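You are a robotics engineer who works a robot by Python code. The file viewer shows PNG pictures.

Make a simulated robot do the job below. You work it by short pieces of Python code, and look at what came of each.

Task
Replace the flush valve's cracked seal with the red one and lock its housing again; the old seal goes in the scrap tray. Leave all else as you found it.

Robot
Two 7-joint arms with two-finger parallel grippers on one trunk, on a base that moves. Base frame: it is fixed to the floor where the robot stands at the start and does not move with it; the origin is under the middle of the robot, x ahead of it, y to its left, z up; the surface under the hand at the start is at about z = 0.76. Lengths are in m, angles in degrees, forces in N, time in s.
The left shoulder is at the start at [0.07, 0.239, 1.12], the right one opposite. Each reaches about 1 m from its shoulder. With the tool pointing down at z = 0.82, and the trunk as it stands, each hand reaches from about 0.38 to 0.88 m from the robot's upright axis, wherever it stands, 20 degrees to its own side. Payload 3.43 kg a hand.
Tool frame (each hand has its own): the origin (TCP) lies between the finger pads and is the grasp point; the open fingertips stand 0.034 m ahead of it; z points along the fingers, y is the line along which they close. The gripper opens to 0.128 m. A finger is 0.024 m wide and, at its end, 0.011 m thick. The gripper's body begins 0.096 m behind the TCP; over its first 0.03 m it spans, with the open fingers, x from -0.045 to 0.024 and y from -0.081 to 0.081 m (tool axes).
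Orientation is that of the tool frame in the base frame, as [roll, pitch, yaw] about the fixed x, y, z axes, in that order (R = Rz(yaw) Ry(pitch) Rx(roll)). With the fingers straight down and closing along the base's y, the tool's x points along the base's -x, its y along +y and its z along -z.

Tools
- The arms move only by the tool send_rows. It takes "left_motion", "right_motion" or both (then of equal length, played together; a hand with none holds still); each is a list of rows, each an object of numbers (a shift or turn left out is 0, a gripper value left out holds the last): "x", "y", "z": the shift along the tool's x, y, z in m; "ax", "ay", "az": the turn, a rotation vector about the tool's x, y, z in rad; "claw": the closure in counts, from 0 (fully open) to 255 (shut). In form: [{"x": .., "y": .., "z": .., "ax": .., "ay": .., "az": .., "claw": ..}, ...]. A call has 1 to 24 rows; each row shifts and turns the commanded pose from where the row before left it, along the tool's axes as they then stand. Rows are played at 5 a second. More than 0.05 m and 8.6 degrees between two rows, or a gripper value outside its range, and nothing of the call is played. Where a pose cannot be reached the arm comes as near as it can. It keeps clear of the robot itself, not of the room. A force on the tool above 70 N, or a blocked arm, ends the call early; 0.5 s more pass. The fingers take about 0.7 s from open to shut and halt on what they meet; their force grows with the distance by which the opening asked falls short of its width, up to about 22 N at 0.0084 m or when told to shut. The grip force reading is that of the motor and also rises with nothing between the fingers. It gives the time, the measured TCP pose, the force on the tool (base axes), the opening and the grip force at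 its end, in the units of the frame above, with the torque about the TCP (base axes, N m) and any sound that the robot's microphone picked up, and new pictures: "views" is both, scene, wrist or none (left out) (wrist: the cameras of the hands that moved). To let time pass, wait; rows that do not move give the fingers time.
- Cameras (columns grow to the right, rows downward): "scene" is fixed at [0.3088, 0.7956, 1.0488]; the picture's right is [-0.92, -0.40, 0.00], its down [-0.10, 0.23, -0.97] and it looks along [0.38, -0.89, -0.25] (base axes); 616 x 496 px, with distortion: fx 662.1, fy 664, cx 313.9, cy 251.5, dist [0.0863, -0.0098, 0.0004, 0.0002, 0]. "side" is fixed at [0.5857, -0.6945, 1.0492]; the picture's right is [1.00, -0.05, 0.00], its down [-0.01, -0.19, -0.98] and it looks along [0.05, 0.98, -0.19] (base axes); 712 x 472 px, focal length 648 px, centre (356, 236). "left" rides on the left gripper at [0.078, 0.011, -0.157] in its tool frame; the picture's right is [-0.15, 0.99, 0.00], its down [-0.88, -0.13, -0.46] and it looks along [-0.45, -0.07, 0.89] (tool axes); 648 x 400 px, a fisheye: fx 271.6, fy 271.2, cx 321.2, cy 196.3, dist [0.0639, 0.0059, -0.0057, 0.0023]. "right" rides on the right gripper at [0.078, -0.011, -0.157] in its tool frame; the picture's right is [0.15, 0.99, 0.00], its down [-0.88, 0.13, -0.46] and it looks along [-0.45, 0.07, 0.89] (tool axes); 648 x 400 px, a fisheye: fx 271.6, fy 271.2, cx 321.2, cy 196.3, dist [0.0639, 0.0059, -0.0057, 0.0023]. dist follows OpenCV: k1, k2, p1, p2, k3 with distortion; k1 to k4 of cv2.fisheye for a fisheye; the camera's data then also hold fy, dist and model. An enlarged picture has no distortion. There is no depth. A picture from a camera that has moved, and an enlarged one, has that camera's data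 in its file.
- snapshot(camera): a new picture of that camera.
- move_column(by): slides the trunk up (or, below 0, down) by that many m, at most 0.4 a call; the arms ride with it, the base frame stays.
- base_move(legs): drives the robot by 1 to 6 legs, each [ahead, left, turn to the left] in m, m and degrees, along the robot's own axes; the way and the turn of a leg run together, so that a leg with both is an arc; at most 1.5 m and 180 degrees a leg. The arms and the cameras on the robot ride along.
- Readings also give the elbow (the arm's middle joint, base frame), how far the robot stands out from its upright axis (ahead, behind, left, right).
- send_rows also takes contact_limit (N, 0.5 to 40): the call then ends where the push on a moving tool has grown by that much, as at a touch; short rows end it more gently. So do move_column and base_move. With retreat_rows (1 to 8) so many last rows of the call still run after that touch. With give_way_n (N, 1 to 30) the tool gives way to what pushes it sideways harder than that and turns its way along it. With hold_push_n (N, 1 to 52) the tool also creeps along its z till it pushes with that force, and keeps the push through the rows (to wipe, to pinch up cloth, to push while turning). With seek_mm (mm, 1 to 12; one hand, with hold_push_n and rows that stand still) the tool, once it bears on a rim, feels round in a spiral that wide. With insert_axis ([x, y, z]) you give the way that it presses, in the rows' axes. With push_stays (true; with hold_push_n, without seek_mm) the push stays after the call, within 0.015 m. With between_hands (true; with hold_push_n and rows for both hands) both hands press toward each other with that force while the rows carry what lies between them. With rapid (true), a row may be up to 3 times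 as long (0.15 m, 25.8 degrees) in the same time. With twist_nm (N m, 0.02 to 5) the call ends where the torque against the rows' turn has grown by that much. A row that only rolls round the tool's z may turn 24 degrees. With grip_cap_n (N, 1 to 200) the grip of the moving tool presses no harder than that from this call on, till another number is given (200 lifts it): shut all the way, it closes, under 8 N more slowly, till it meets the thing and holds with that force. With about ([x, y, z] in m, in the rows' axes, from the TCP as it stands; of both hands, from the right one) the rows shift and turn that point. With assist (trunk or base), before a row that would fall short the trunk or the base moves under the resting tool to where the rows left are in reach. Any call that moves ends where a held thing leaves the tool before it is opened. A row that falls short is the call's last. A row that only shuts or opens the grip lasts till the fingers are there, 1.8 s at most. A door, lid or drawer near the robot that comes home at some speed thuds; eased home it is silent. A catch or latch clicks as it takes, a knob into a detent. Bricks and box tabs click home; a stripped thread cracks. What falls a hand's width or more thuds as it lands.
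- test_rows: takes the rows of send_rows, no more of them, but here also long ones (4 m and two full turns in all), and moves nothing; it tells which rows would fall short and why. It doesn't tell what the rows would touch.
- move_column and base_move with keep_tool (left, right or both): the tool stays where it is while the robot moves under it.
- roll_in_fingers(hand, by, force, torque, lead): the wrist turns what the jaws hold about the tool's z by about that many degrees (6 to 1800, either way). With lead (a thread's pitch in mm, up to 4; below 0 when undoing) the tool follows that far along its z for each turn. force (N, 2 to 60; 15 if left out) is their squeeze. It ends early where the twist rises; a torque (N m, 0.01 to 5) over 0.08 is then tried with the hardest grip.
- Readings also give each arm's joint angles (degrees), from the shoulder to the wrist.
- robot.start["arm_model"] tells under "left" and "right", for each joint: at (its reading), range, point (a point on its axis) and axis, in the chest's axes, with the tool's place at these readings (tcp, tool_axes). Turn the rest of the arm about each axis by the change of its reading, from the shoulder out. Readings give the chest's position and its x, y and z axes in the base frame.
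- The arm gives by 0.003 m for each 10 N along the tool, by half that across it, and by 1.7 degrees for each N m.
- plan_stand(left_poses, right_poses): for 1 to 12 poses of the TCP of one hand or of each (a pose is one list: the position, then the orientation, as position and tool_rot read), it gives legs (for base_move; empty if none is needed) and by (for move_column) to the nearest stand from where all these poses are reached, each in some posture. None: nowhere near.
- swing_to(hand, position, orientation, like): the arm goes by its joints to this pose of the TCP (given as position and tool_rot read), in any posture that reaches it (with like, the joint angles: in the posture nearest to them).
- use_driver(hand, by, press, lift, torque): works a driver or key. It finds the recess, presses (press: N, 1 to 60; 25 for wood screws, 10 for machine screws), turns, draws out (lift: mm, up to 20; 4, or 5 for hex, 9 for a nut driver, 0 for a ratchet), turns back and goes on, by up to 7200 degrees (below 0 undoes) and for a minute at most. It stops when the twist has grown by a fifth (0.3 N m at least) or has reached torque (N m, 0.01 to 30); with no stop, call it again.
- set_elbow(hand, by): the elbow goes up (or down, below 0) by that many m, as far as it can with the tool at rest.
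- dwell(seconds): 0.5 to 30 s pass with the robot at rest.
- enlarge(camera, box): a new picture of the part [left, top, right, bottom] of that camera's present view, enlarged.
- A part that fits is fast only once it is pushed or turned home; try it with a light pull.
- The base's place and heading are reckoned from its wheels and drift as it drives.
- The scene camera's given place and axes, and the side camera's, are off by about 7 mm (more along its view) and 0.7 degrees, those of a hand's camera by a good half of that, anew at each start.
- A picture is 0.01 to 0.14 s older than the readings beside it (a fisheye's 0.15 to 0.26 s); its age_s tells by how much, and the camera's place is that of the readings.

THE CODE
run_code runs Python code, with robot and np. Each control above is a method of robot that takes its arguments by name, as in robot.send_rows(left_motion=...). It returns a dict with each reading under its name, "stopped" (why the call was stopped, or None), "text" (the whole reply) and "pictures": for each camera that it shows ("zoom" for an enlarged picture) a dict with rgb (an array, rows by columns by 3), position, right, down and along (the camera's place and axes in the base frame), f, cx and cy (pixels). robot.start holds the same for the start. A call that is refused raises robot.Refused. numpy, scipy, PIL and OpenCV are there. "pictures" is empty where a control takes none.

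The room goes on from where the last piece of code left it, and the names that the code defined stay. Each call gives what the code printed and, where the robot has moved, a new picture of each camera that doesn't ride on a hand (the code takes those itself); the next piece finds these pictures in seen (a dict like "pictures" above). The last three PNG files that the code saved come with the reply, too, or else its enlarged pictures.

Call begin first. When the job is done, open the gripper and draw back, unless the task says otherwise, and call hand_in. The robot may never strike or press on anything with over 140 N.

Request:
begin()

```text
The code runs in /workdir/runs/start0.
t: 0.0
left_position: [0.4703, 0.2276, 1.0132]
left_tool_rot: [-180.0, -0.2, -179.9]
left_force: [-0.7, -0.7, -0.2]
left_moment: [-0.01, 0.0, -0.01]
left_grip_width: 0.128
left_gripper_force: 0.1
left_joint angles: [84.1, 45.0, -58.1, 125.4, -76.8, 114.9, -97.9]
left_elbow: [0.3926, 0.5253, 1.1054]
right_position: [0.4858, -0.1935, 1.0608]
right_tool_rot: [-179.9, 0.0, 180.0]
right_force: [0.2, 0.3, 0.2]
right_moment: [0.01, 0.04, 0.01]
right_grip_width: 0.128
right_gripper_force: 0.1
right_joint angles: [99.8, 42.1, -72.1, 119.4, -71.1, 107.2, -98.6]
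right_elbow: [0.4031, -0.5038, 1.1868]
trunk travel left (down, up): [-0.6, 0.34]
robot x, y, heading: [-0.0001, -0.0026, -0.1]
stands out: [0.53, 0.299, 0.605, 0.581]
chest position: [0.0047, 0.0004, 1.1199]
chest axes: [[1.0, 0.0, -0.0039], [0.0, 1.0, -0.0001], [0.0039, 0.0001, 1.0]]
at 0 s; pictures: scene, side
```

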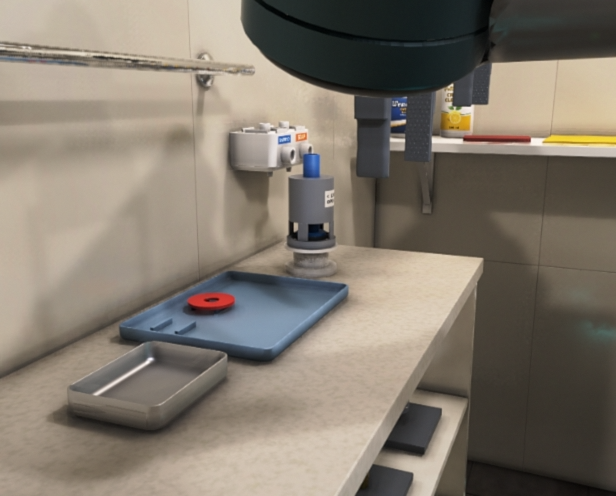

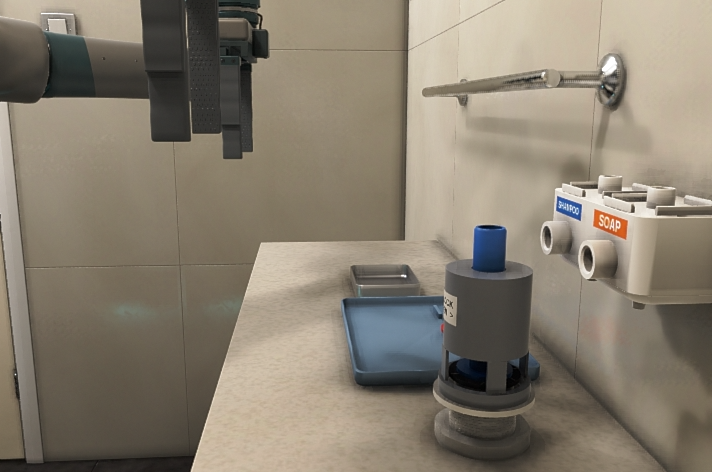

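```python
from PIL import Image
import json
def save(p,name,scale=1):
    im=Image.fromarray(np.asarray(p['rgb']).astype(np.uint8))
    if scale!=1: im=im.resize((int(im.width*scale),int(im.height*scale)),Image.LANCZOS)
    im.save(name)
print(robot.start.keys())
print({k:v for k,v in robot.start['pictures']['side'].items() if k!='rgb'})
print(robot.start['arm_model'])
r=robot.enlarge(camera='side',box=[400,210,580,472]); save(r['pictures']['zoom'],'a.png')
print({k:v for k,v in r['pictures']['zoom'].items() if k!='rgb'})
r=robot.enlarge(camera='scene',box=[250,140,380,290]); save(r['pictures']['zoom'],'b.png')
r=robot.snapshot(camera='right'); save(r['pictures']['right'],'c.png',1.5)
print({k:v for k,v in r['pictures']['right'].items() if k!='rgb'})
```

```text
dict_keys(['stopped', 'text', 't', 'left_position', 'left_tool_rot', 'left_force', 'left_moment', 'left_grip_width', 'left_gripper_force', 'left_joint angles', 'left_elbow', 'right_position', 'right_tool_rot', 'right_force', 'right_moment', 'right_grip_width', 'right_gripper_force', 'right_joint angles', 'right_elbow', 'trunk travel left (down, up)', 'robot x, y, heading', 'stands out', 'chest position', 'chest axes', 'pictures', 'arm_model'])
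{'position': array([ 0.5857, -0.6945,  1.0492]), 'right': array([ 0.9988, -0.0499,  0.    ]), 'down': array([-0.0097, -0.1934, -0.9811]), 'along': array([ 0.0489,  0.9799, -0.1936]), 'f': 648.4, 'cx': 356.0, 'cy': 236.0, 'age_s': 0.081}
{'left': {'at': [84.13, 45.01, -58.07, 125.39, -76.77, 114.87, -97.88], 'range': [[-66.0, 170.0], [-23.0, 147.0], [-147.0, 147.0], [2.0, 144.0], [-164.0, 164.0], [-115.0, 115.0], [-172.0, 172.0]], 'point': [[0.0656, 0.1632, 0.0006], [0.0656, 0.2393, 0.0006], [0.156, 0.3302, -0.0083], [0.3882, 0.5227, -0.0138], [0.4323, 0.4334, 0.0385], [0.4602, 0.2277, 0.1349], [0.4606, 0.2277, 0.0799]], 'axis': [[0.0, -1.0, -0.0001], [0.0983, -0.0001, 0.9952], [-0.7035, -0.7073, 0.0694], [0.2888, -0.3738, -0.8814], [-0.122, 0.8988, -0.4211], [0.9905, 0.1375, 0.0066], [-0.0066, -0.0002, 1.0]], 'slides': [False, False, False, False, False, False, False], 'tcp': [0.4618, 0.2277, -0.1011], 'tool_axes': [[-1.0, -0.0004, -0.0066], [-0.0004, 1.0, 0.0002], [0.0066, 0.0002, -1.0]]}, 'right': {'at': [99.8, 42.09, -72.11, 119.42, -71.09, 107.21, -98.65], 'range': [[-66.0, 170.0], [-23.0, 147.0], [-147.0, 147.0], [2.0, 144.0], [-164.0, 164.0], [-115.0, 115.0], [-172.0, 172.0]], 'point': [[0.0656, -0.1634, 0.0006], [0.0656, -0.2396, 0.0006], [0.1595, -0.3257, 0.0172], [0.3974, -0.5037, 0.0694], [0.4427, -0.4097, 0.1117], [0.4751, -0.1935, 0.1797], [0.4755, -0.1935, 0.1247]], 'axis': [[0.0, -1.0, -0.0001], [0.1742, 0.0001, -0.9847], [0.7308, -0.6703, 0.1292], [-0.3685, -0.2281, 0.9012], [0.1416, 0.9443, 0.2969], [-0.9886, 0.1503, -0.0066], [0.0067, 0.0001, -1.0]], 'slides': [False, False, False, False, False, False, False], 'tcp': [0.4767, -0.1935, -0.0563], 'tool_axes': [[-1.0, 0.0, -0.0067], [0.0, 1.0, 0.0001], [0.0067, 0.0001, -1.0]]}}
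{'position': array([ 0.5857, -0.6945,  1.0492]), 'right': array([ 0.9988, -0.0499,  0.    ]), 'down': array([-0.0097, -0.1934, -0.9811]), 'along': array([ 0.0489,  0.9799, -0.1936]), 'f': 1168.1, 'cx': 114.6, 'cy': 46.8, 'age_s': 0.081}
{'position': array([ 0.4081, -0.2039,  1.2176]), 'right': array([-0.1467,  0.9892, -0.0019]), 'down': array([0.8803, 0.1315, 0.4557]), 'along': array([ 0.451 ,  0.0651, -0.8901]), 'f': 271.6, 'cx': 321.2, 'cy': 196.3, 'fy': 271.2, 'dist': array([ 0.0639,  0.0059, -0.0057,  0.0023]), 'model': 'fisheye', 'age_s': 0.185}
at 0 s; pictures: a.png, b.png, c.png
```

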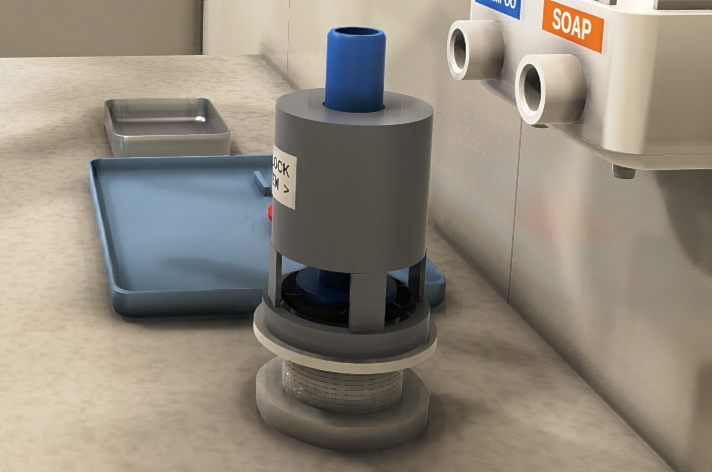

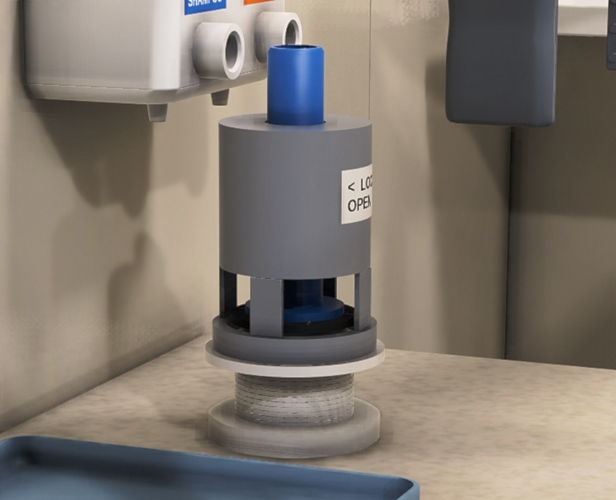

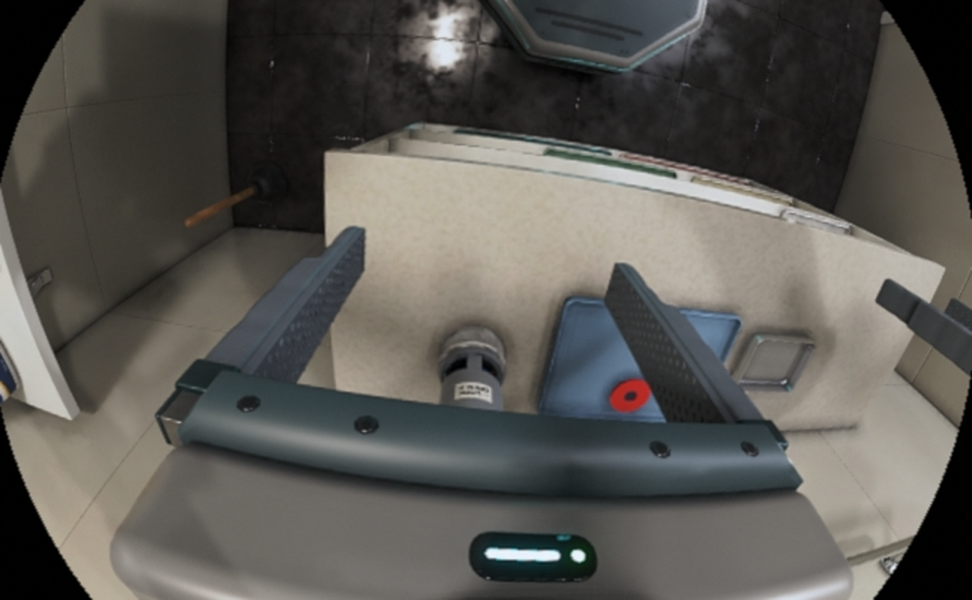

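```python
r=robot.enlarge(camera='right',box=[270,200,360,290]); save(r['pictures']['zoom'],'a.png')
print({k:v for k,v in r['pictures']['zoom'].items() if k!='rgb'})
r=robot.enlarge(camera='scene',box=[100,255,360,370]); save(r['pictures']['zoom'],'b.png')
r=robot.enlarge(camera='side',box=[420,340,550,470]); save(r['pictures']['zoom'],'c.png')
```

```text
{'position': array([ 0.4081, -0.2039,  1.2176]), 'right': array([-0.1467,  0.9892, -0.0019]), 'down': array([0.8803, 0.1315, 0.4557]), 'along': array([ 0.451 ,  0.0651, -0.8901]), 'f': 1869.1, 'cx': 368.9, 'cy': -26.1, 'age_s': 0.185}
at 0 s; pictures: a.png, b.png, c.png
```

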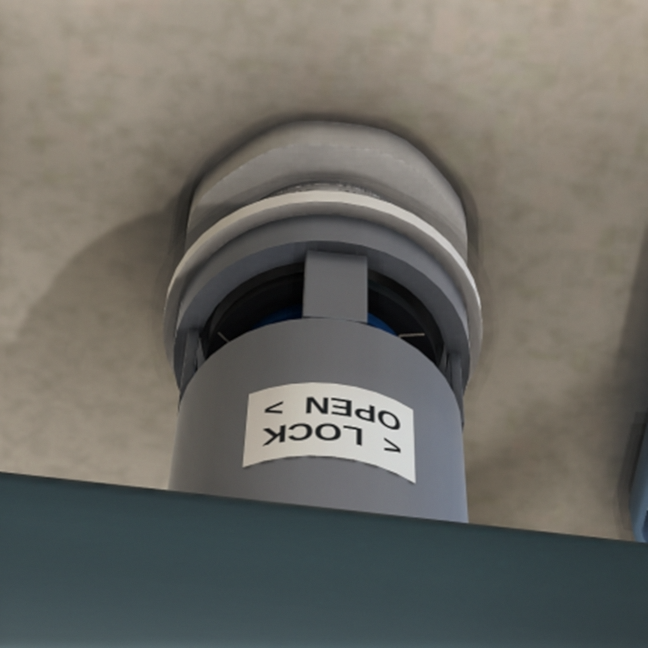

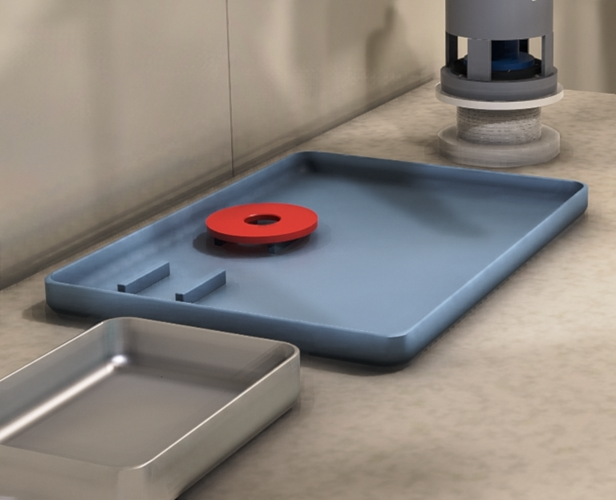

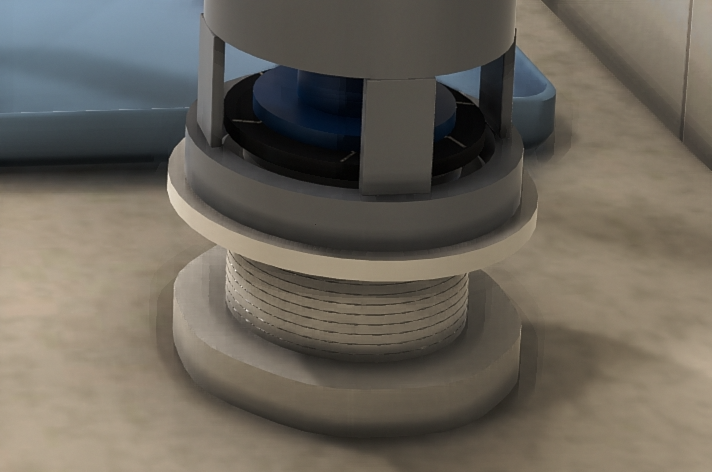

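```python
r=robot.snapshot(camera='left'); save(r['pictures']['left'],'a.png',1.5)
r=robot.enlarge(camera='scene',box=[140,275,250,345]); save(r['pictures']['zoom'],'b.png')
r=robot.enlarge(camera='scene',box=[270,205,355,285]); save(r['pictures']['zoom'],'c.png')
```

```text
at 0 s; pictures: a.png, b.png, c.png
```

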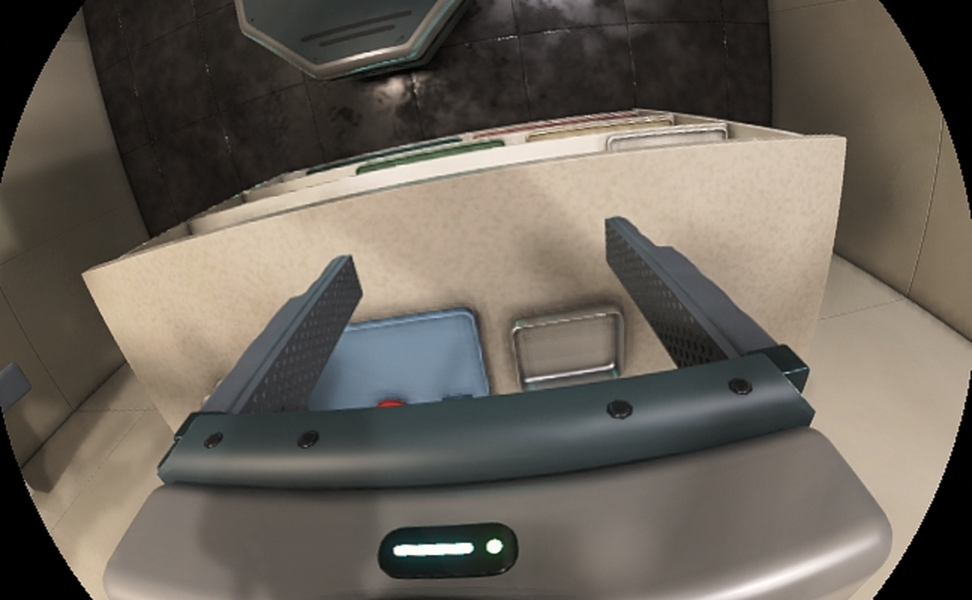

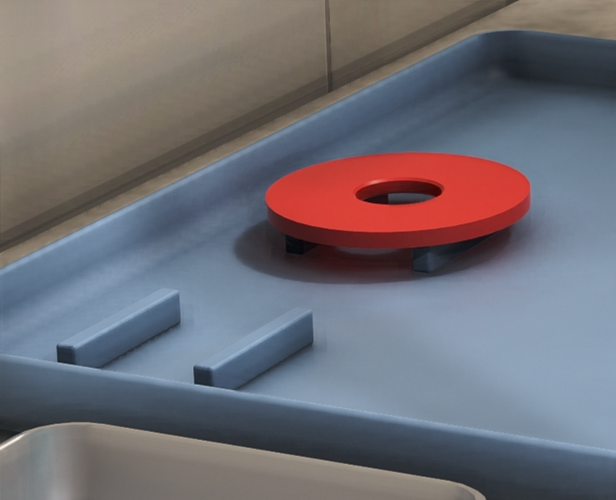

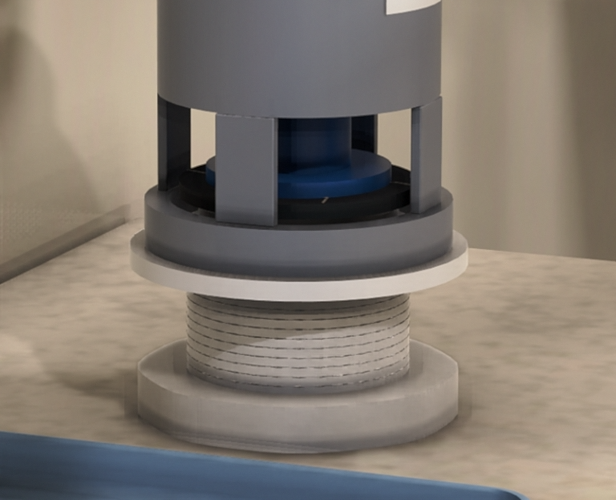

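```python
import cv2
from scipy.spatial.transform import Rotation as Rot
np.set_printoptions(precision=4,suppress=True,linewidth=160)
def cam(p): return {k:v for k,v in p.items() if k!='rgb'}
def ray(c,u,v):
    f=c['f']; fy=c.get('fy',f)
    if 'dist' in c and c.get('dist') is not None:
        K=np.array([[f,0,c['cx']],[0,fy,c['cy']],[0,0,1.]])
        pt=np.array([[[u,v]]],float)
        if c.get('model')=='fisheye': x,y=cv2.fisheye.undistortPoints(pt,K,np.array(c['dist'],float))[0,0]
        else: x,y=cv2.undistortPoints(pt,K,np.array(c['dist'],float))[0,0]
    else: x,y=(u-c['cx'])/f,(v-c['cy'])/fy
    d=np.array(c['along'])+x*np.array(c['right'])+y*np.array(c['down'])
    return np.array(c['position'],float),d/np.linalg.norm(d)
def proj(c,P):
    P=np.atleast_2d(P)-np.array(c['position'])
    q=np.stack([P@np.array(c['right']),P@np.array(c['down']),P@np.array(c['along'])],1)
    f=c['f']; fy=c.get('fy',f)
    K=np.array([[f,0,c['cx']],[0,fy,c['cy']],[0,0,1.]])
    if c.get('dist') is not None:
        if c.get('model')=='fisheye': return cv2.fisheye.projectPoints(q[None],np.zeros(3),np.zeros(3),K,np.array(c['dist'],float))[0][0]
        return cv2.projectPoints(q,np.zeros(3),np.zeros(3),K,np.array(c['dist'],float))[0][:,0]
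    return np.stack([c['cx']+f*q[:,0]/q[:,2],c['cy']+fy*q[:,1]/q[:,2]],1)
def tri(*rays):
    A=np.zeros((3,3));b=np.zeros(3)
    for o,d in rays:
        M=np.eye(3)-np.outer(d,d);A+=M;b+=M@o
    P=np.linalg.solve(A,b)
    return P,[round(float(np.linalg.norm(np.cross(P-o,d))),4) for o,d in rays]
def onz(r,z):
    o,d=r; return o+d*(z-o[2])/d[2]
SC=cam(robot.start['pictures']['scene']); SD=cam(robot.start['pictures']['side'])
print(SC)
zs=cam(robot.enlarge(camera='side',box=[400,210,580,472])['pictures']['zoom'])
zc=cam(robot.enlarge(camera='scene',box=[250,140,380,290])['pictures']['zoom'])
print(zc)
print('tube top',tri(ray(zs,356,32),ray(zc,296,47)))
print('housing top',tri(ray(zs,354,106),ray(zc,295,123)))
print('flange',tri(ray(zs,345,327),ray(zc,295,349)))
print('nut top',tri(ray(zs,343,385),ray(zc,294,415)))
RC=cam(robot.snapshot(camera='right')['pictures']['right']);LC=cam(robot.snapshot(camera='left')['pictures']['left'])
print('red',tri(ray(RC,630/1.5,396/1.5),ray(SC,211,299)))
for n,(u,v) in dict(a=(229,271),b=(349,285),c=(268,351),d=(119,326)).items(): print('blue',n,onz(ray(SC,u,v),0.775))
for n,(u,v) in dict(a=(150,341),b=(229,353),c=(155,407),d=(66,387)).items(): print('scrap',n,onz(ray(SC,u,v),0.785))
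print('table corner',tri(ray(SC,484,258),ray(RC,326/1.5,151/1.5)))
print('soap spout',tri(ray(SD,586,260),ray(SC,311,150)),'shampoo',tri(ray(SD,547,238),ray(SC,293,154)))
print('rail end',tri(ray(SD,552,78),ray(SC,252,70)), 'mount',tri(ray(SD,612,80),ray(SC,205,70)))
```

```text
{'position': array([0.3088, 0.7956, 1.0488]), 'right': array([-0.918 , -0.3965,  0.    ]), 'down': array([-0.0973,  0.2252, -0.9694]), 'along': array([ 0.3844, -0.89  , -0.2453]), 'f': 662.1, 'cx': 313.9, 'cy': 251.5, 'fy': 664.0, 'dist': array([ 0.0863, -0.0098,  0.0004,  0.0002,  0.    ]), 'model': 'radial', 'age_s': 0.079}
{'position': array([0.3088, 0.7956, 1.0488]), 'right': array([-0.918 , -0.3965,  0.    ]), 'down': array([-0.0973,  0.2252, -0.9694]), 'along': array([ 0.3844, -0.89  , -0.2453]), 'f': 2219.1, 'cx': 304.3, 'cy': 371.7, 'age_s': 0.079}
tube top (array([ 0.7257, -0.1563,  0.9454]), [0.0038, 0.0038])
housing top (array([ 0.7262, -0.1555,  0.9095]), [0.0035, 0.0035])
flange (array([ 0.7263, -0.1568,  0.7982]), [0.0017, 0.0017])
nut top (array([ 0.7266, -0.1551,  0.7658]), [0.0021, 0.0021])
red (array([0.771 , 0.0741, 0.77  ]), [0.0008, 0.0008])
blue a [ 0.808  -0.0373  0.775 ]
blue b [ 0.6167 -0.0417  0.775 ]
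blue c [0.6129 0.214  0.775 ]
blue d [0.8063 0.2147 0.775 ]
scrap a [0.7288 0.2594 0.785 ]
scrap b [0.6357 0.2552 0.785 ]
scrap c [0.6343 0.3784 0.785 ]
scrap d [0.7305 0.377  0.785 ]
table corner (array([ 0.486 , -0.3782,  0.7466]), [0.0004, 0.0004])
soap spout (array([ 0.7696, -0.2559,  0.9407]), [0.0031, 0.0031]) shampoo (array([ 0.7679, -0.1793,  0.9412]), [0.0032, 0.0032])
rail end (array([ 0.7938, -0.0991,  1.0711]), [0.0048, 0.0048]) mount (array([ 0.8597, -0.076 ,  1.0707]), [0.0046, 0.0046])
at 0 s; pictures: 011_zoom.png, 012_zoom.png
```

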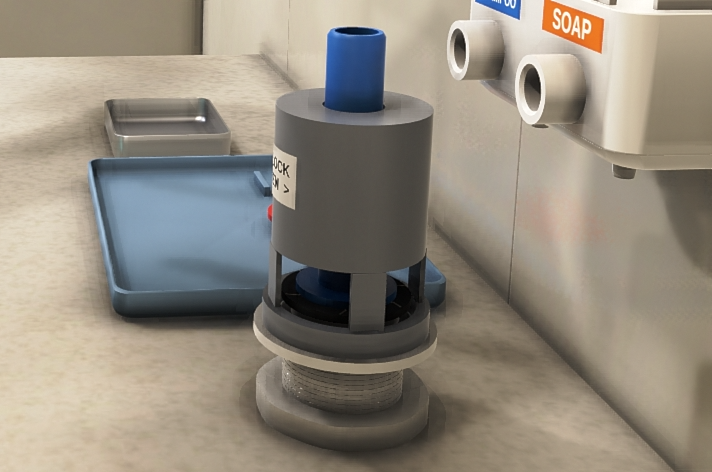

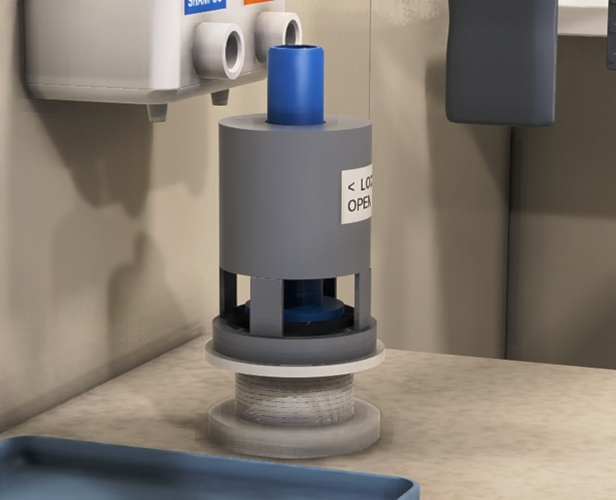

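```python
from scipy.spatial.transform import Slerp
ST={'r':robot.start}
def upd(r):
    if 'left_position' in r: ST['r']=r
    return r
def pose(h,r=None):
    r=r or ST['r']
    return np.array(r[h+'_position'],float), Rot.from_euler('xyz',r[h+'_tool_rot'],degrees=True).as_matrix()
def ori(yaw,tilt,flip=False):
    y_,t=np.radians(yaw),np.radians(tilt)
    z=np.array([np.sin(t)*np.cos(y_),np.sin(t)*np.sin(y_),-np.cos(t)])
    y=np.array([-np.sin(y_),np.cos(y_),0.])
    if flip: y=-y
    return np.stack([np.cross(y,z),y,z],1)
def eul(R): return [float(a) for a in Rot.from_matrix(R).as_euler('xyz',degrees=True)]
def rows_from(poses,p0,R0,claw=None):
    rows=[]
    for p,R in poses:
        d=R0.T@(p-p0); w=Rot.from_matrix(R0.T@R).as_rotvec()
        row=dict(x=float(d[0]),y=float(d[1]),z=float(d[2]),ax=float(w[0]),ay=float(w[1]),az=float(w[2]))
        if claw is not None: row['claw']=claw
        rows.append(row); p0,R0=p,R
    return rows
def interp(p0,R0,p,R,step=0.03,ang=6):
    a=np.degrees(np.linalg.norm(Rot.from_matrix(R0.T@R).as_rotvec()))
    n=max(1,int(np.ceil(max(np.linalg.norm(p-p0)/step,a/ang))))
    s=Slerp([0,1],Rot.from_matrix([R0,R]))
    return [(p0+(p-p0)*i/n,s(i/n).as_matrix()) for i in range(1,n+1)]
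def show(r,h):
    print(h,'t',r['t'],'p',r[h+'_position'],'rot',r[h+'_tool_rot'],'F',r[h+'_force'],'M',r[h+'_moment'],'w',r[h+'_grip_width'],'gf',r[h+'_gripper_force'],'stop:',r['stopped'])
    for l in r['text'].split('\n'):
        k=l.split(':')[0]
        if k not in r or k in('sound',): print('   >',l)
def send(h,rows,quiet=False,**kw):
    for i in range(0,len(rows),24):
        r=upd(robot.send_rows(**{h+'_motion':rows[i:i+24]},**kw))
        if r['stopped']: break
    if not quiet: show(r,h)
    return r
def goto(h,p,R=None,step=0.03,ang=6,claw=None,quiet=False,**kw):
    p0,R0=pose(h); R=R0 if R is None else R
    return send(h,rows_from(interp(p0,R0,np.array(p,float),R,step,ang),p0,R0,claw),quiet,**kw)
def test(h,poses):
    p0,R0=pose(h)
    r=robot.test_rows(**{h+'_motion':rows_from([(np.array(p,float),R) for p,R in poses],p0,R0)})
    print(r['text'])
def snap(c,name=None,scale=1.5):
    p=robot.snapshot(camera=c)['pictures'][c]
    if name: save(p,name,scale)
    return p
def zoom(c,box,name=None):
    p=robot.enlarge(camera=c,box=[int(b) for b in box])['pictures']['zoom']
    if name: save(p,name)
    return p
print('shampoo',tri(ray(zs,458,50),ray(zc,233,52)),'soap',tri(ray(zs,530,93),ray(zc,291,36)))
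test('right',[([0.60,-0.156,0.95],ori(0,45)),([0.726,-0.156,0.875],ori(0,45)),([0.726,-0.156,0.875],ori(45,45)),([0.726,-0.156,1.05],ori(45,45))])
r=goto('right',[0.60,-0.156,0.95],ori(0,45))
print(r['text'])
p=snap('right','a.png')
```

```text
shampoo (array([ 0.768 , -0.177 ,  0.9398]), [0.0043, 0.0043]) soap (array([ 0.7709, -0.2542,  0.9392]), [0.003, 0.003])
every row is in reach
right t 2.4 p [0.5989, -0.1556, 0.9485] rot [179.6, 45.0, -179.9] F [0.1, 0.1, 0.3] M [-0.01, 0.02, 0.01] w 0.128 gf 0.0 stop: None
t: 2.4
left_position: [0.4703, 0.2274, 1.0133]
left_tool_rot: [-180.0, -0.2, -179.9]
left_force: [-0.6, -0.6, -0.2]
left_moment: [0.01, 0.01, 0.01]
left_grip_width: 0.128
left_gripper_force: 0.1
left_joint angles: [84.7, 44.8, -57.9, 125.0, -76.2, 115.2, -97.8]
left_elbow: [0.3927, 0.5196, 1.0992]
right_position: [0.5989, -0.1556, 0.9485]
right_tool_rot: [179.6, 45.0, -179.9]
right_force: [0.1, 0.1, 0.3]
right_moment: [-0.01, 0.02, 0.01]
right_grip_width: 0.128
right_gripper_force: 0.0
right_joint angles: [89.1, 40.8, -88.5, 134.4, -135.2, 93.0, -88.3]
right_elbow: [0.4148, -0.4969, 1.1104]
right joints allow a turn about the tool's z of: [290.0, -120.0]
trunk travel left (down, up): [-0.6, 0.34]
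robot x, y, heading: [-0.0001, -0.0026, -0.1]
stands out: [0.631, 0.299, 0.605, 0.564]
chest position: [0.0036, 0.0001, 1.1146]
chest axes: [[1.0, 0.0, -0.0038], [0.0, 1.0, -0.0002], [0.0038, 0.0002, 1.0]]
at 2 s; pictures: scene, side, a.png
```

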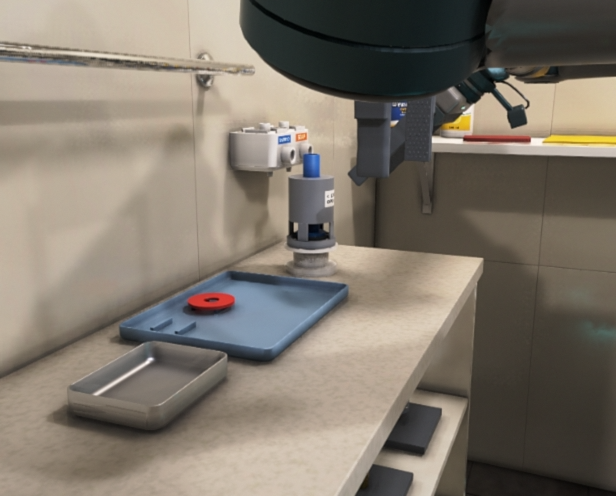

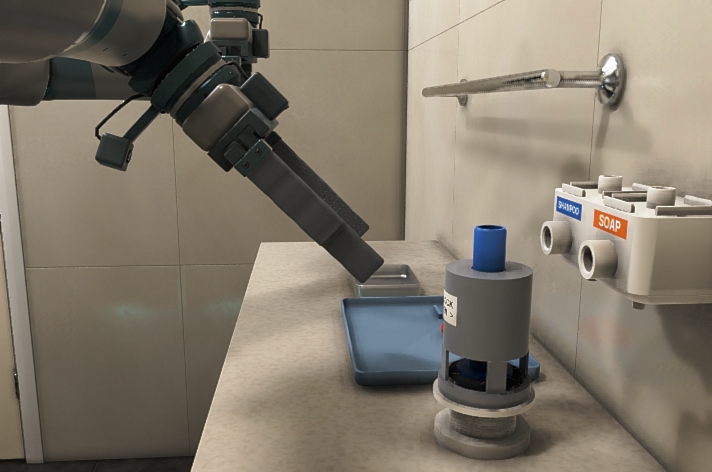

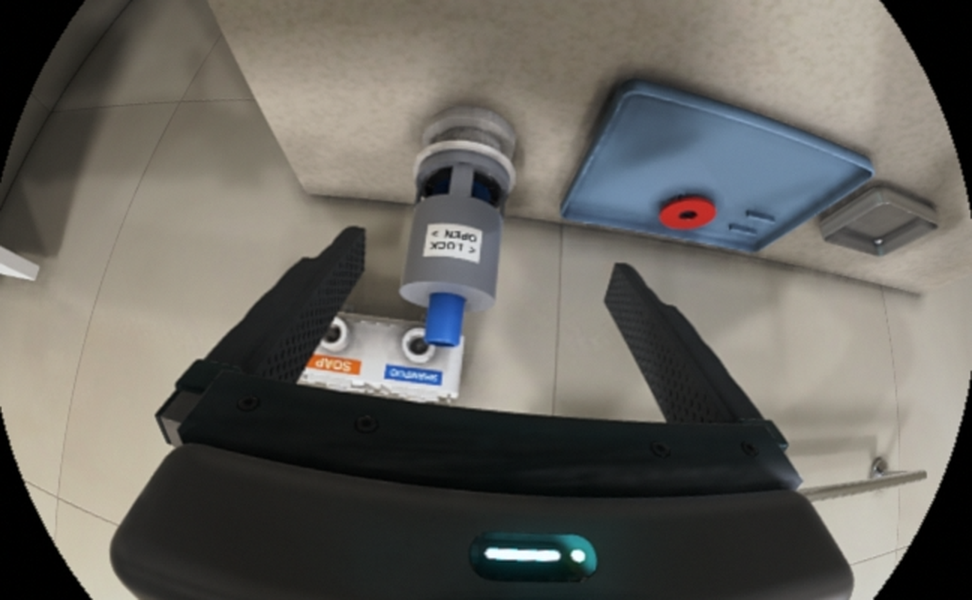

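```python
z1=zoom('right',[215,60,395,240],'a.png'); print(cam(z1))
z2=zoom('side',[290,180,560,360],'b.png'); print(cam(z2))
p,R=pose('right')
def draw(pic,pts,name,scale=1,col=(0,255,0)):
    im=np.ascontiguousarray(np.asarray(pic['rgb']).astype(np.uint8))
    if scale!=1: im=cv2.resize(im,None,fx=scale,fy=scale,interpolation=cv2.INTER_CUBIC)
    for u,v in proj(cam(pic),np.array(pts,float)):
        cv2.circle(im,(int(round((u+.5)*scale-.5)),int(round((v+.5)*scale-.5))),1,col,-1)
    Image.fromarray(im).save(name)
def tips(h,w=None):
    p,R=pose(h); w=ST['r'][h+'_grip_width'] if w is None else w
    return [p+R@np.array([sx*0.012,sy*(w/2+t),0.034]) for sx in(-1,1) for sy in(-1,1) for t in(0,0.011)]
draw(z2,tips('right'),'b.png')
print(proj(cam(z2),np.array(tips('right'))))
draw(snap('right'),tips('right'),'c.png',2)
```

```text
{'position': array([ 0.4317, -0.1679,  1.0064]), 'right': array([-0.1069,  0.9891, -0.1009]), 'down': array([0.297 , 0.1287, 0.9462]), 'along': array([ 0.9489,  0.0712, -0.3075]), 'f': 879.1, 'cx': 385.9, 'cy': 497.7, 'age_s': 0.173}
{'position': array([ 0.5857, -0.6945,  1.0492]), 'right': array([ 0.9988, -0.0499,  0.    ]), 'down': array([-0.0097, -0.1934, -0.9811]), 'along': array([ 0.0489,  0.9799, -0.1936]), 'f': 1700.3, 'cx': 175.1, 'cy': 146.8, 'age_s': 0.102}
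[[252.7043 223.1287]
 [256.6514 232.568 ]
 [216.9209 137.5543]
 [214.5135 131.7969]
 [193.8559 280.7758]
 [196.4693 291.4547]
 [170.1376 183.8562]
 [168.5402 177.3285]]
at 2 s; pictures: a.png, b.png, c.png
```

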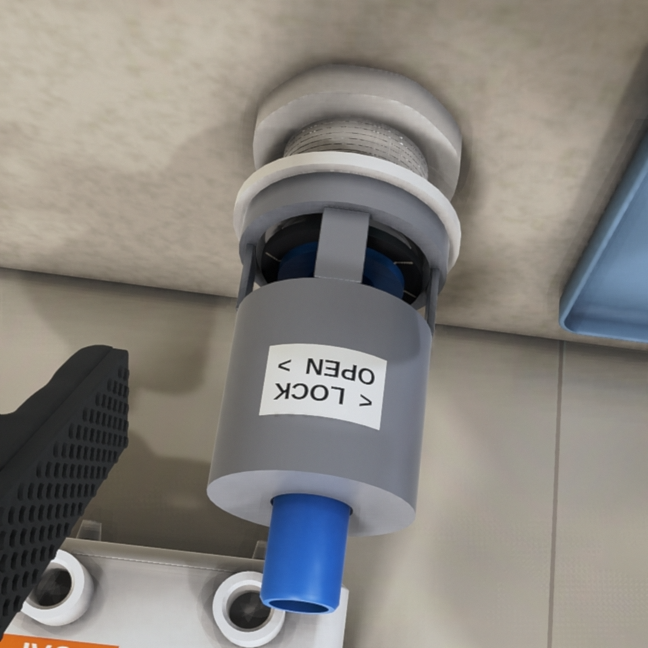

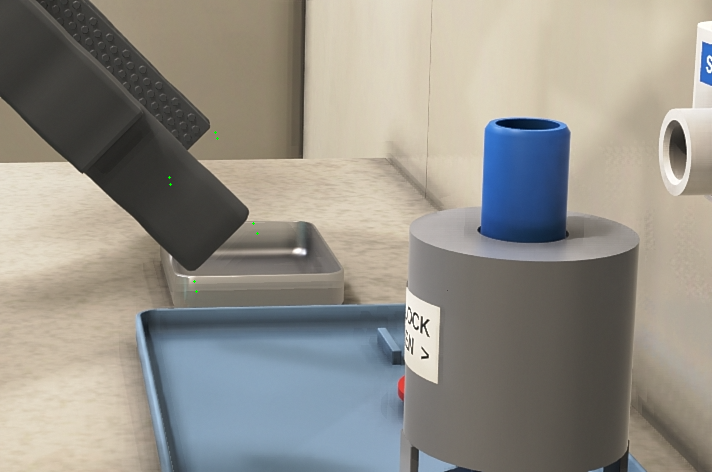

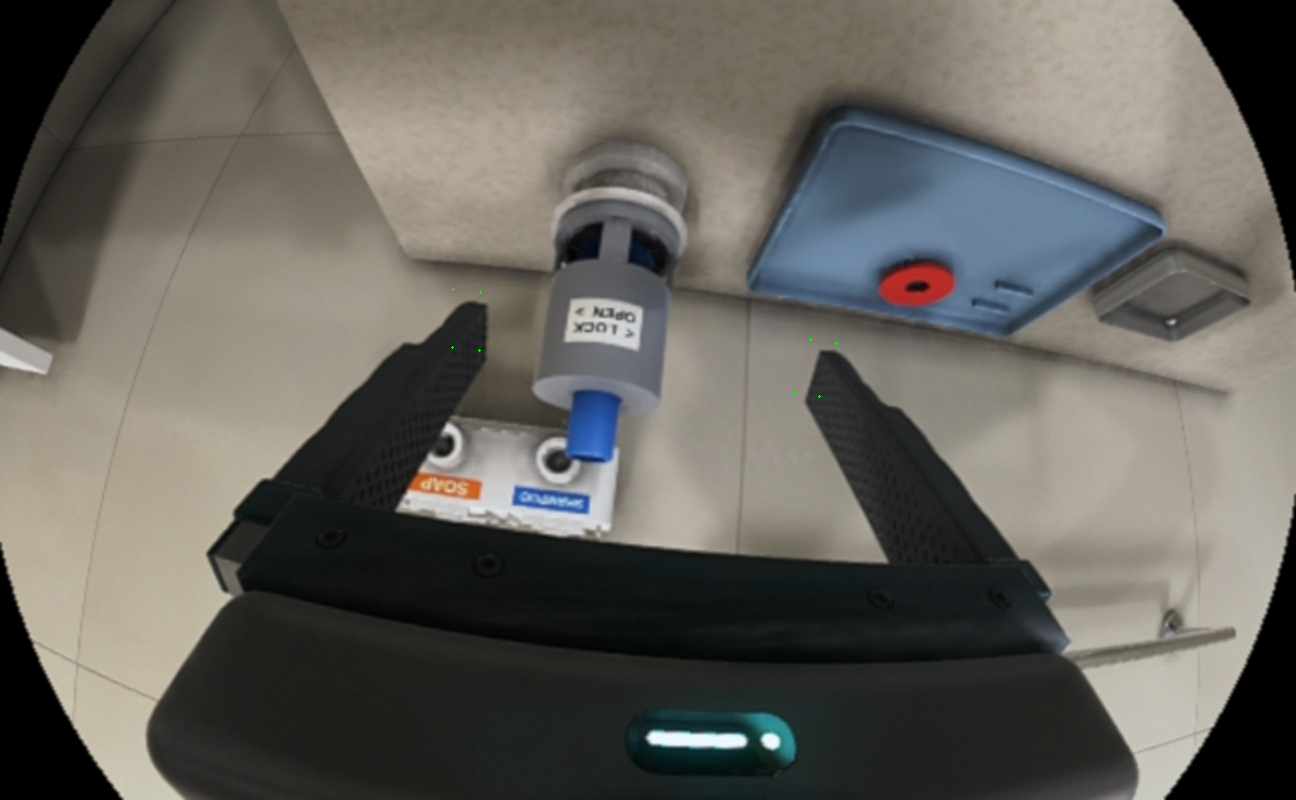

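```python
FE={'lock':[0.690,-0.156,0.868],'shampoo':[0.788,-0.180,0.962],'soap':[0.788,-0.255,0.962],'red':[0.771,0.074,0.768]}
VIEWS=[]
def collect(c,half):
    s=snap(c); out={'cam':c,'pose':pose(c) if c in('left','right') else None,'full':s,'z':{}}
    H,W=s['rgb'].shape[:2]
    for k,P in FE.items():
        if (np.array(P)-s['position'])@s['along']<0.03: continue
        u,v=proj(cam(s),np.array(P))[0]
        if not(half<u<W-half and half<v<H-half): continue
        try: out['z'][k]=zoom(c,[u-half,v-half,u+half,v+half])
        except robot.Refused as e: print(e)
    VIEWS.append(out); return out
collect('right',42)
def rz(a): return Rot.from_euler('z',a,degrees=True).as_matrix()
for p,R in [([0.62,-0.25,0.94],ori(35,55)),([0.60,-0.16,0.93],ori(5,70)),([0.62,-0.06,0.95],ori(-25,50)),([0.62,-0.08,0.98],ori(20,35))]:
    r=goto('right',p,R); r=upd(robot.dwell(seconds=0.5)); collect('right',42)
def sheet(pics,name,w=216,cols=6):
    rows=(len(pics)+cols-1)//cols
    S=Image.new('RGB',(w*cols,w*rows))
    for i,p in enumerate(pics):
        im=Image.fromarray(np.asarray(p['rgb'] if isinstance(p,dict) else p).astype(np.uint8)); im.thumbnail((w,w))
        S.paste(im,((i%cols)*w,(i//cols)*w))
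    S.save(name)
sheet([z for v in VIEWS for z in v['z'].values()],'a.png')
print([list(v['z']) for v in VIEWS])
```

```text
right t 4.9 p [0.6193, -0.2514, 0.9409] rot [-179.9, 54.7, -145.1] F [0.1, -0.2, 0.4] M [0.01, 0.01, -0.01] w 0.128 gf 0.0 stop: None
right t 7.6 p [0.604, -0.1871, 0.9329] rot [-177.8, 65.2, -163.8] F [-1.2, -0.4, 0.0] M [0.01, 0.02, 0.0] w 0.128 gf 0.0 stop: None
right t 8.8 p [0.6048, -0.1853, 0.9336] rot [-178.3, 64.8, -164.9] F [-0.4, -0.1, 0.0] M [0.03, 0.02, 0.01] w 0.128 gf 0.1 stop: None
right t 11.8 p [0.621, -0.0812, 0.9793] rot [-179.9, 35.0, -159.8] F [0.1, -0.1, -0.2] M [0.01, -0.01, 0.01] w 0.128 gf 0.1 stop: None
[['lock', 'shampoo', 'soap', 'red'], ['lock', 'shampoo', 'soap', 'red'], ['lock', 'shampoo', 'soap', 'red'], ['lock', 'shampoo', 'soap', 'red'], ['lock', 'shampoo', 'soap', 'red']]
at 12 s; pictures: scene, side, a.png
```

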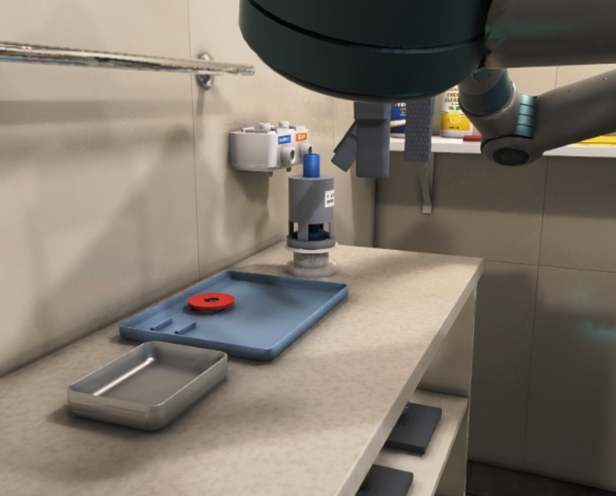

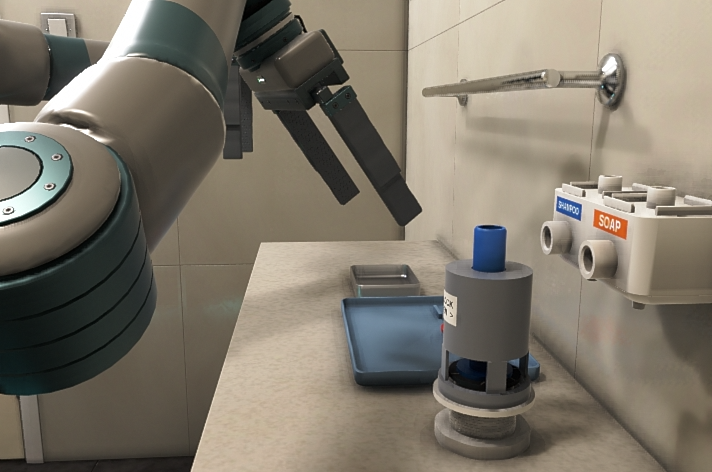

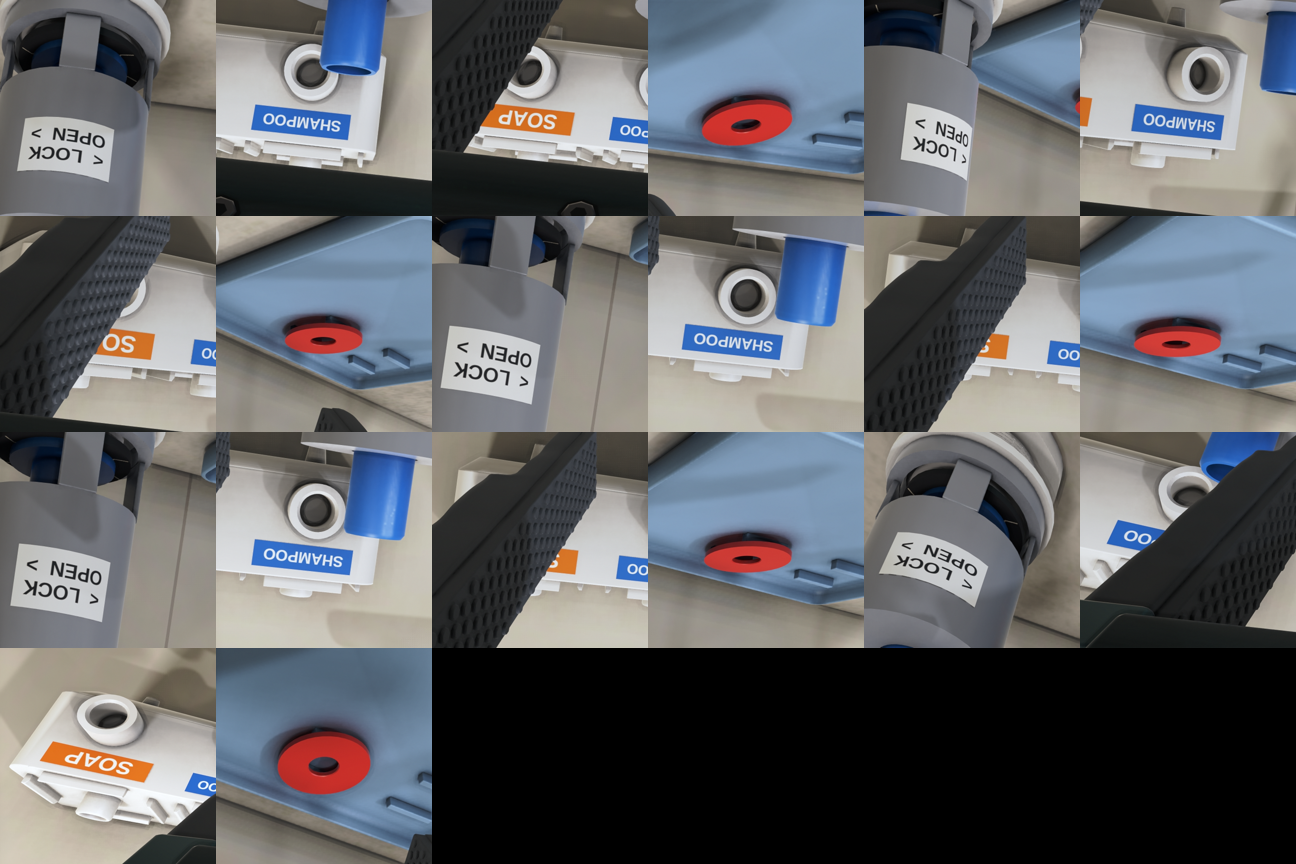

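```python
print(ST['r']['text'])
test('right',[([0.62,-0.10,0.96],ori(10,40)),([0.62,-0.10,0.96],ori(10,40)@rz(90)),([0.62,-0.10,0.96],ori(10,40)@rz(179))])
test('right',[([0.62,-0.06,0.95],ori(-25,50))])
test('right',[([0.726,-0.156,0.875],ori(0,45)),([0.726,-0.156,0.875],ori(-20,45))])
test('right',[([0.726,-0.156,0.875],ori(0,45)),([0.726,-0.156,0.875],ori(60,45))])
```

```text
t: 12.3
left_position: [0.469, 0.2288, 1.0157]
left_tool_rot: [-180.0, -0.2, -179.9]
left_force: [-0.3, 0.1, 0.0]
left_mean force: [-0.13, -0.02, -0.11]
left_moment: [0.05, -0.02, 0.01]
left_grip_width: 0.128
left_gripper_force: 0.1
left_joint angles: [84.6, 44.9, -57.9, 125.1, -76.2, 115.1, -97.8]
left_elbow: [0.3904, 0.521, 1.1019]
right_position: [0.6211, -0.0813, 0.9792]
right_tool_rot: [-180.0, 35.0, -160.0]
right_force: [0.6, 0.8, 0.6]
right_mean force: [0.05, -0.03, -0.52]
right_moment: [-0.02, -0.02, -0.02]
right_grip_width: 0.128
right_gripper_force: 0.1
right_joint angles: [67.3, 25.5, -50.1, 121.6, -127.8, 107.1, -128.0]
right_elbow: [0.4464, -0.4026, 0.9795]
trunk travel left (down, up): [-0.595, 0.345]
robot x, y, heading: [-0.0001, -0.0026, -0.1]
stands out: [0.674, 0.299, 0.605, 0.483]
chest position: [0.0056, 0.0006, 1.1149]
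chest axes: [[1.0, 0.0, -0.0041], [0.0, 1.0, -0.0005], [0.0041, 0.0005, 1.0]]
every row is in reach
every row is in reach
every row is in reach
right hand would fall short: row 2 (row 2: joint 7 at its end (1 is at the shoulder); short by 0.0 m and 11.0 degrees; another posture of the arm reaches the last pose; with assist the robot looks for a place from which the rows are in reach)
at 12 s; pictures: scene, side
```

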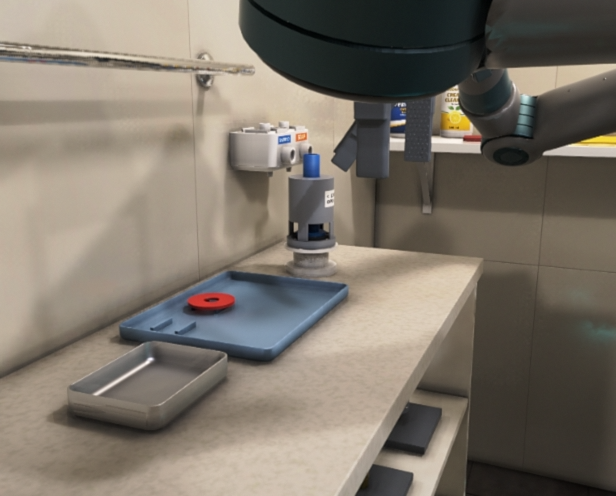

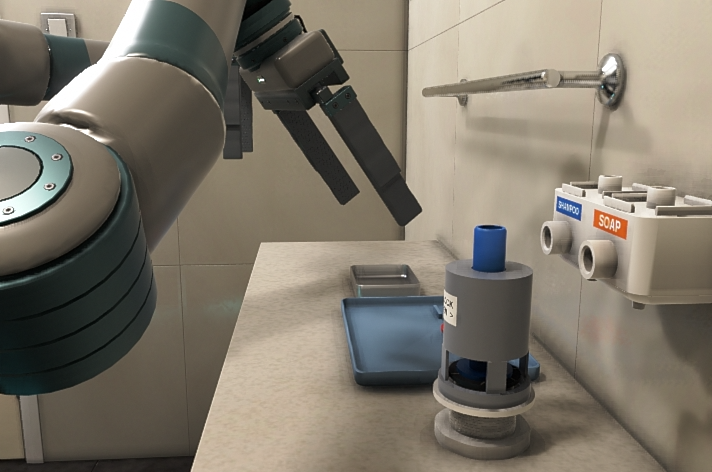

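```python
STD=('t','position','tool_rot','force','moment','grip_width','gripper_force','joint angles','elbow','trunk travel left (down, up)','robot x, y, heading','stands out','chest position','chest axes')
def show(r,h):
    print(h,'t',r['t'],'p',r[h+'_position'],'rot',r[h+'_tool_rot'],'F',r.get(h+'_mean force',r[h+'_force']),'M',r[h+'_moment'],'w',r[h+'_grip_width'],'gf',r[h+'_gripper_force'],'stop:',r['stopped'])
    for l in r['text'].split('\n'):
        k=l.split(':')[0].replace('left_','').replace('right_','')
        if k not in STD and k!='mean force' and 'joints allow' not in k: print('   >',l)
def joints(h): print(h,ST['r'][h+'_joint angles'],'elbow',ST['r'][h+'_elbow'])
r=upd(robot.set_elbow(hand='right',by=0.13)); show(r,'right'); joints('right')
for p,R in [([0.61,-0.13,0.97],ori(10,40)@rz(70)),([0.61,-0.13,0.97],ori(10,40)@rz(125)),([0.61,-0.13,0.97],ori(5,55)@rz(178))]:
    r=goto('right',p,R); joints('right'); r=upd(robot.dwell(seconds=0.5)); collect('right',42)
sheet([z for v in VIEWS[5:] for z in v['z'].values()],'a.png')
print([list(v['z']) for v in VIEWS])
save(VIEWS[-1]['full'],'b.png',1.5)
```

```text
right t 13.9 p [0.6204, -0.0805, 0.9776] rot [-180.0, 35.0, -160.0] F [-0.2, -0.2, 0.0] M [0.07, -0.04, -0.02] w 0.128 gf 0.1 stop: None
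right [88.6, 34.7, -78.3, 121.7, -117.6, 85.6, -114.3] elbow [0.4382, -0.4556, 1.1109]
right t 17.2 p [0.6091, -0.1301, 0.9735] rot [141.6, 12.5, 115.9] F [0.3, 0.5, -0.3] M [-0.03, 0.01, -0.02] w 0.128 gf 0.0 stop: None
right [78.4, 37.7, -66.7, 128.9, -127.0, 97.1, -39.7] elbow [0.4226, -0.4756, 1.052]
right t 20.3 p [0.6113, -0.1301, 0.9689] rot [145.2, -21.7, 71.5] F [-0.6, -0.5, 0.3] M [0.0, 0.0, -0.01] w 0.128 gf 0.1 stop: None
right [74.2, 35.9, -62.3, 128.8, -129.3, 100.8, 13.3] elbow [0.4234, -0.4668, 1.0258]
right t 23.3 p [0.6101, -0.1311, 0.9704] rot [176.9, -54.6, 8.7] F [-1.0, -0.4, -0.8] M [0.02, -0.01, -0.03] w 0.128 gf 0.0 stop: None
right [69.5, 35.6, -65.3, 136.3, -150.0, 102.8, 71.8] elbow [0.4178, -0.4632, 0.9926]
[['lock', 'shampoo', 'soap', 'red'], ['lock', 'shampoo', 'soap', 'red'], ['lock', 'shampoo', 'soap', 'red'], ['lock', 'shampoo', 'soap', 'red'], ['lock', 'shampoo', 'soap', 'red'], ['lock', 'shampoo', 'soap'], ['lock', 'shampoo', 'soap'], ['lock', 'shampoo', 'soap', 'red']]
at 24 s; pictures: scene, side, a.png, b.png
```

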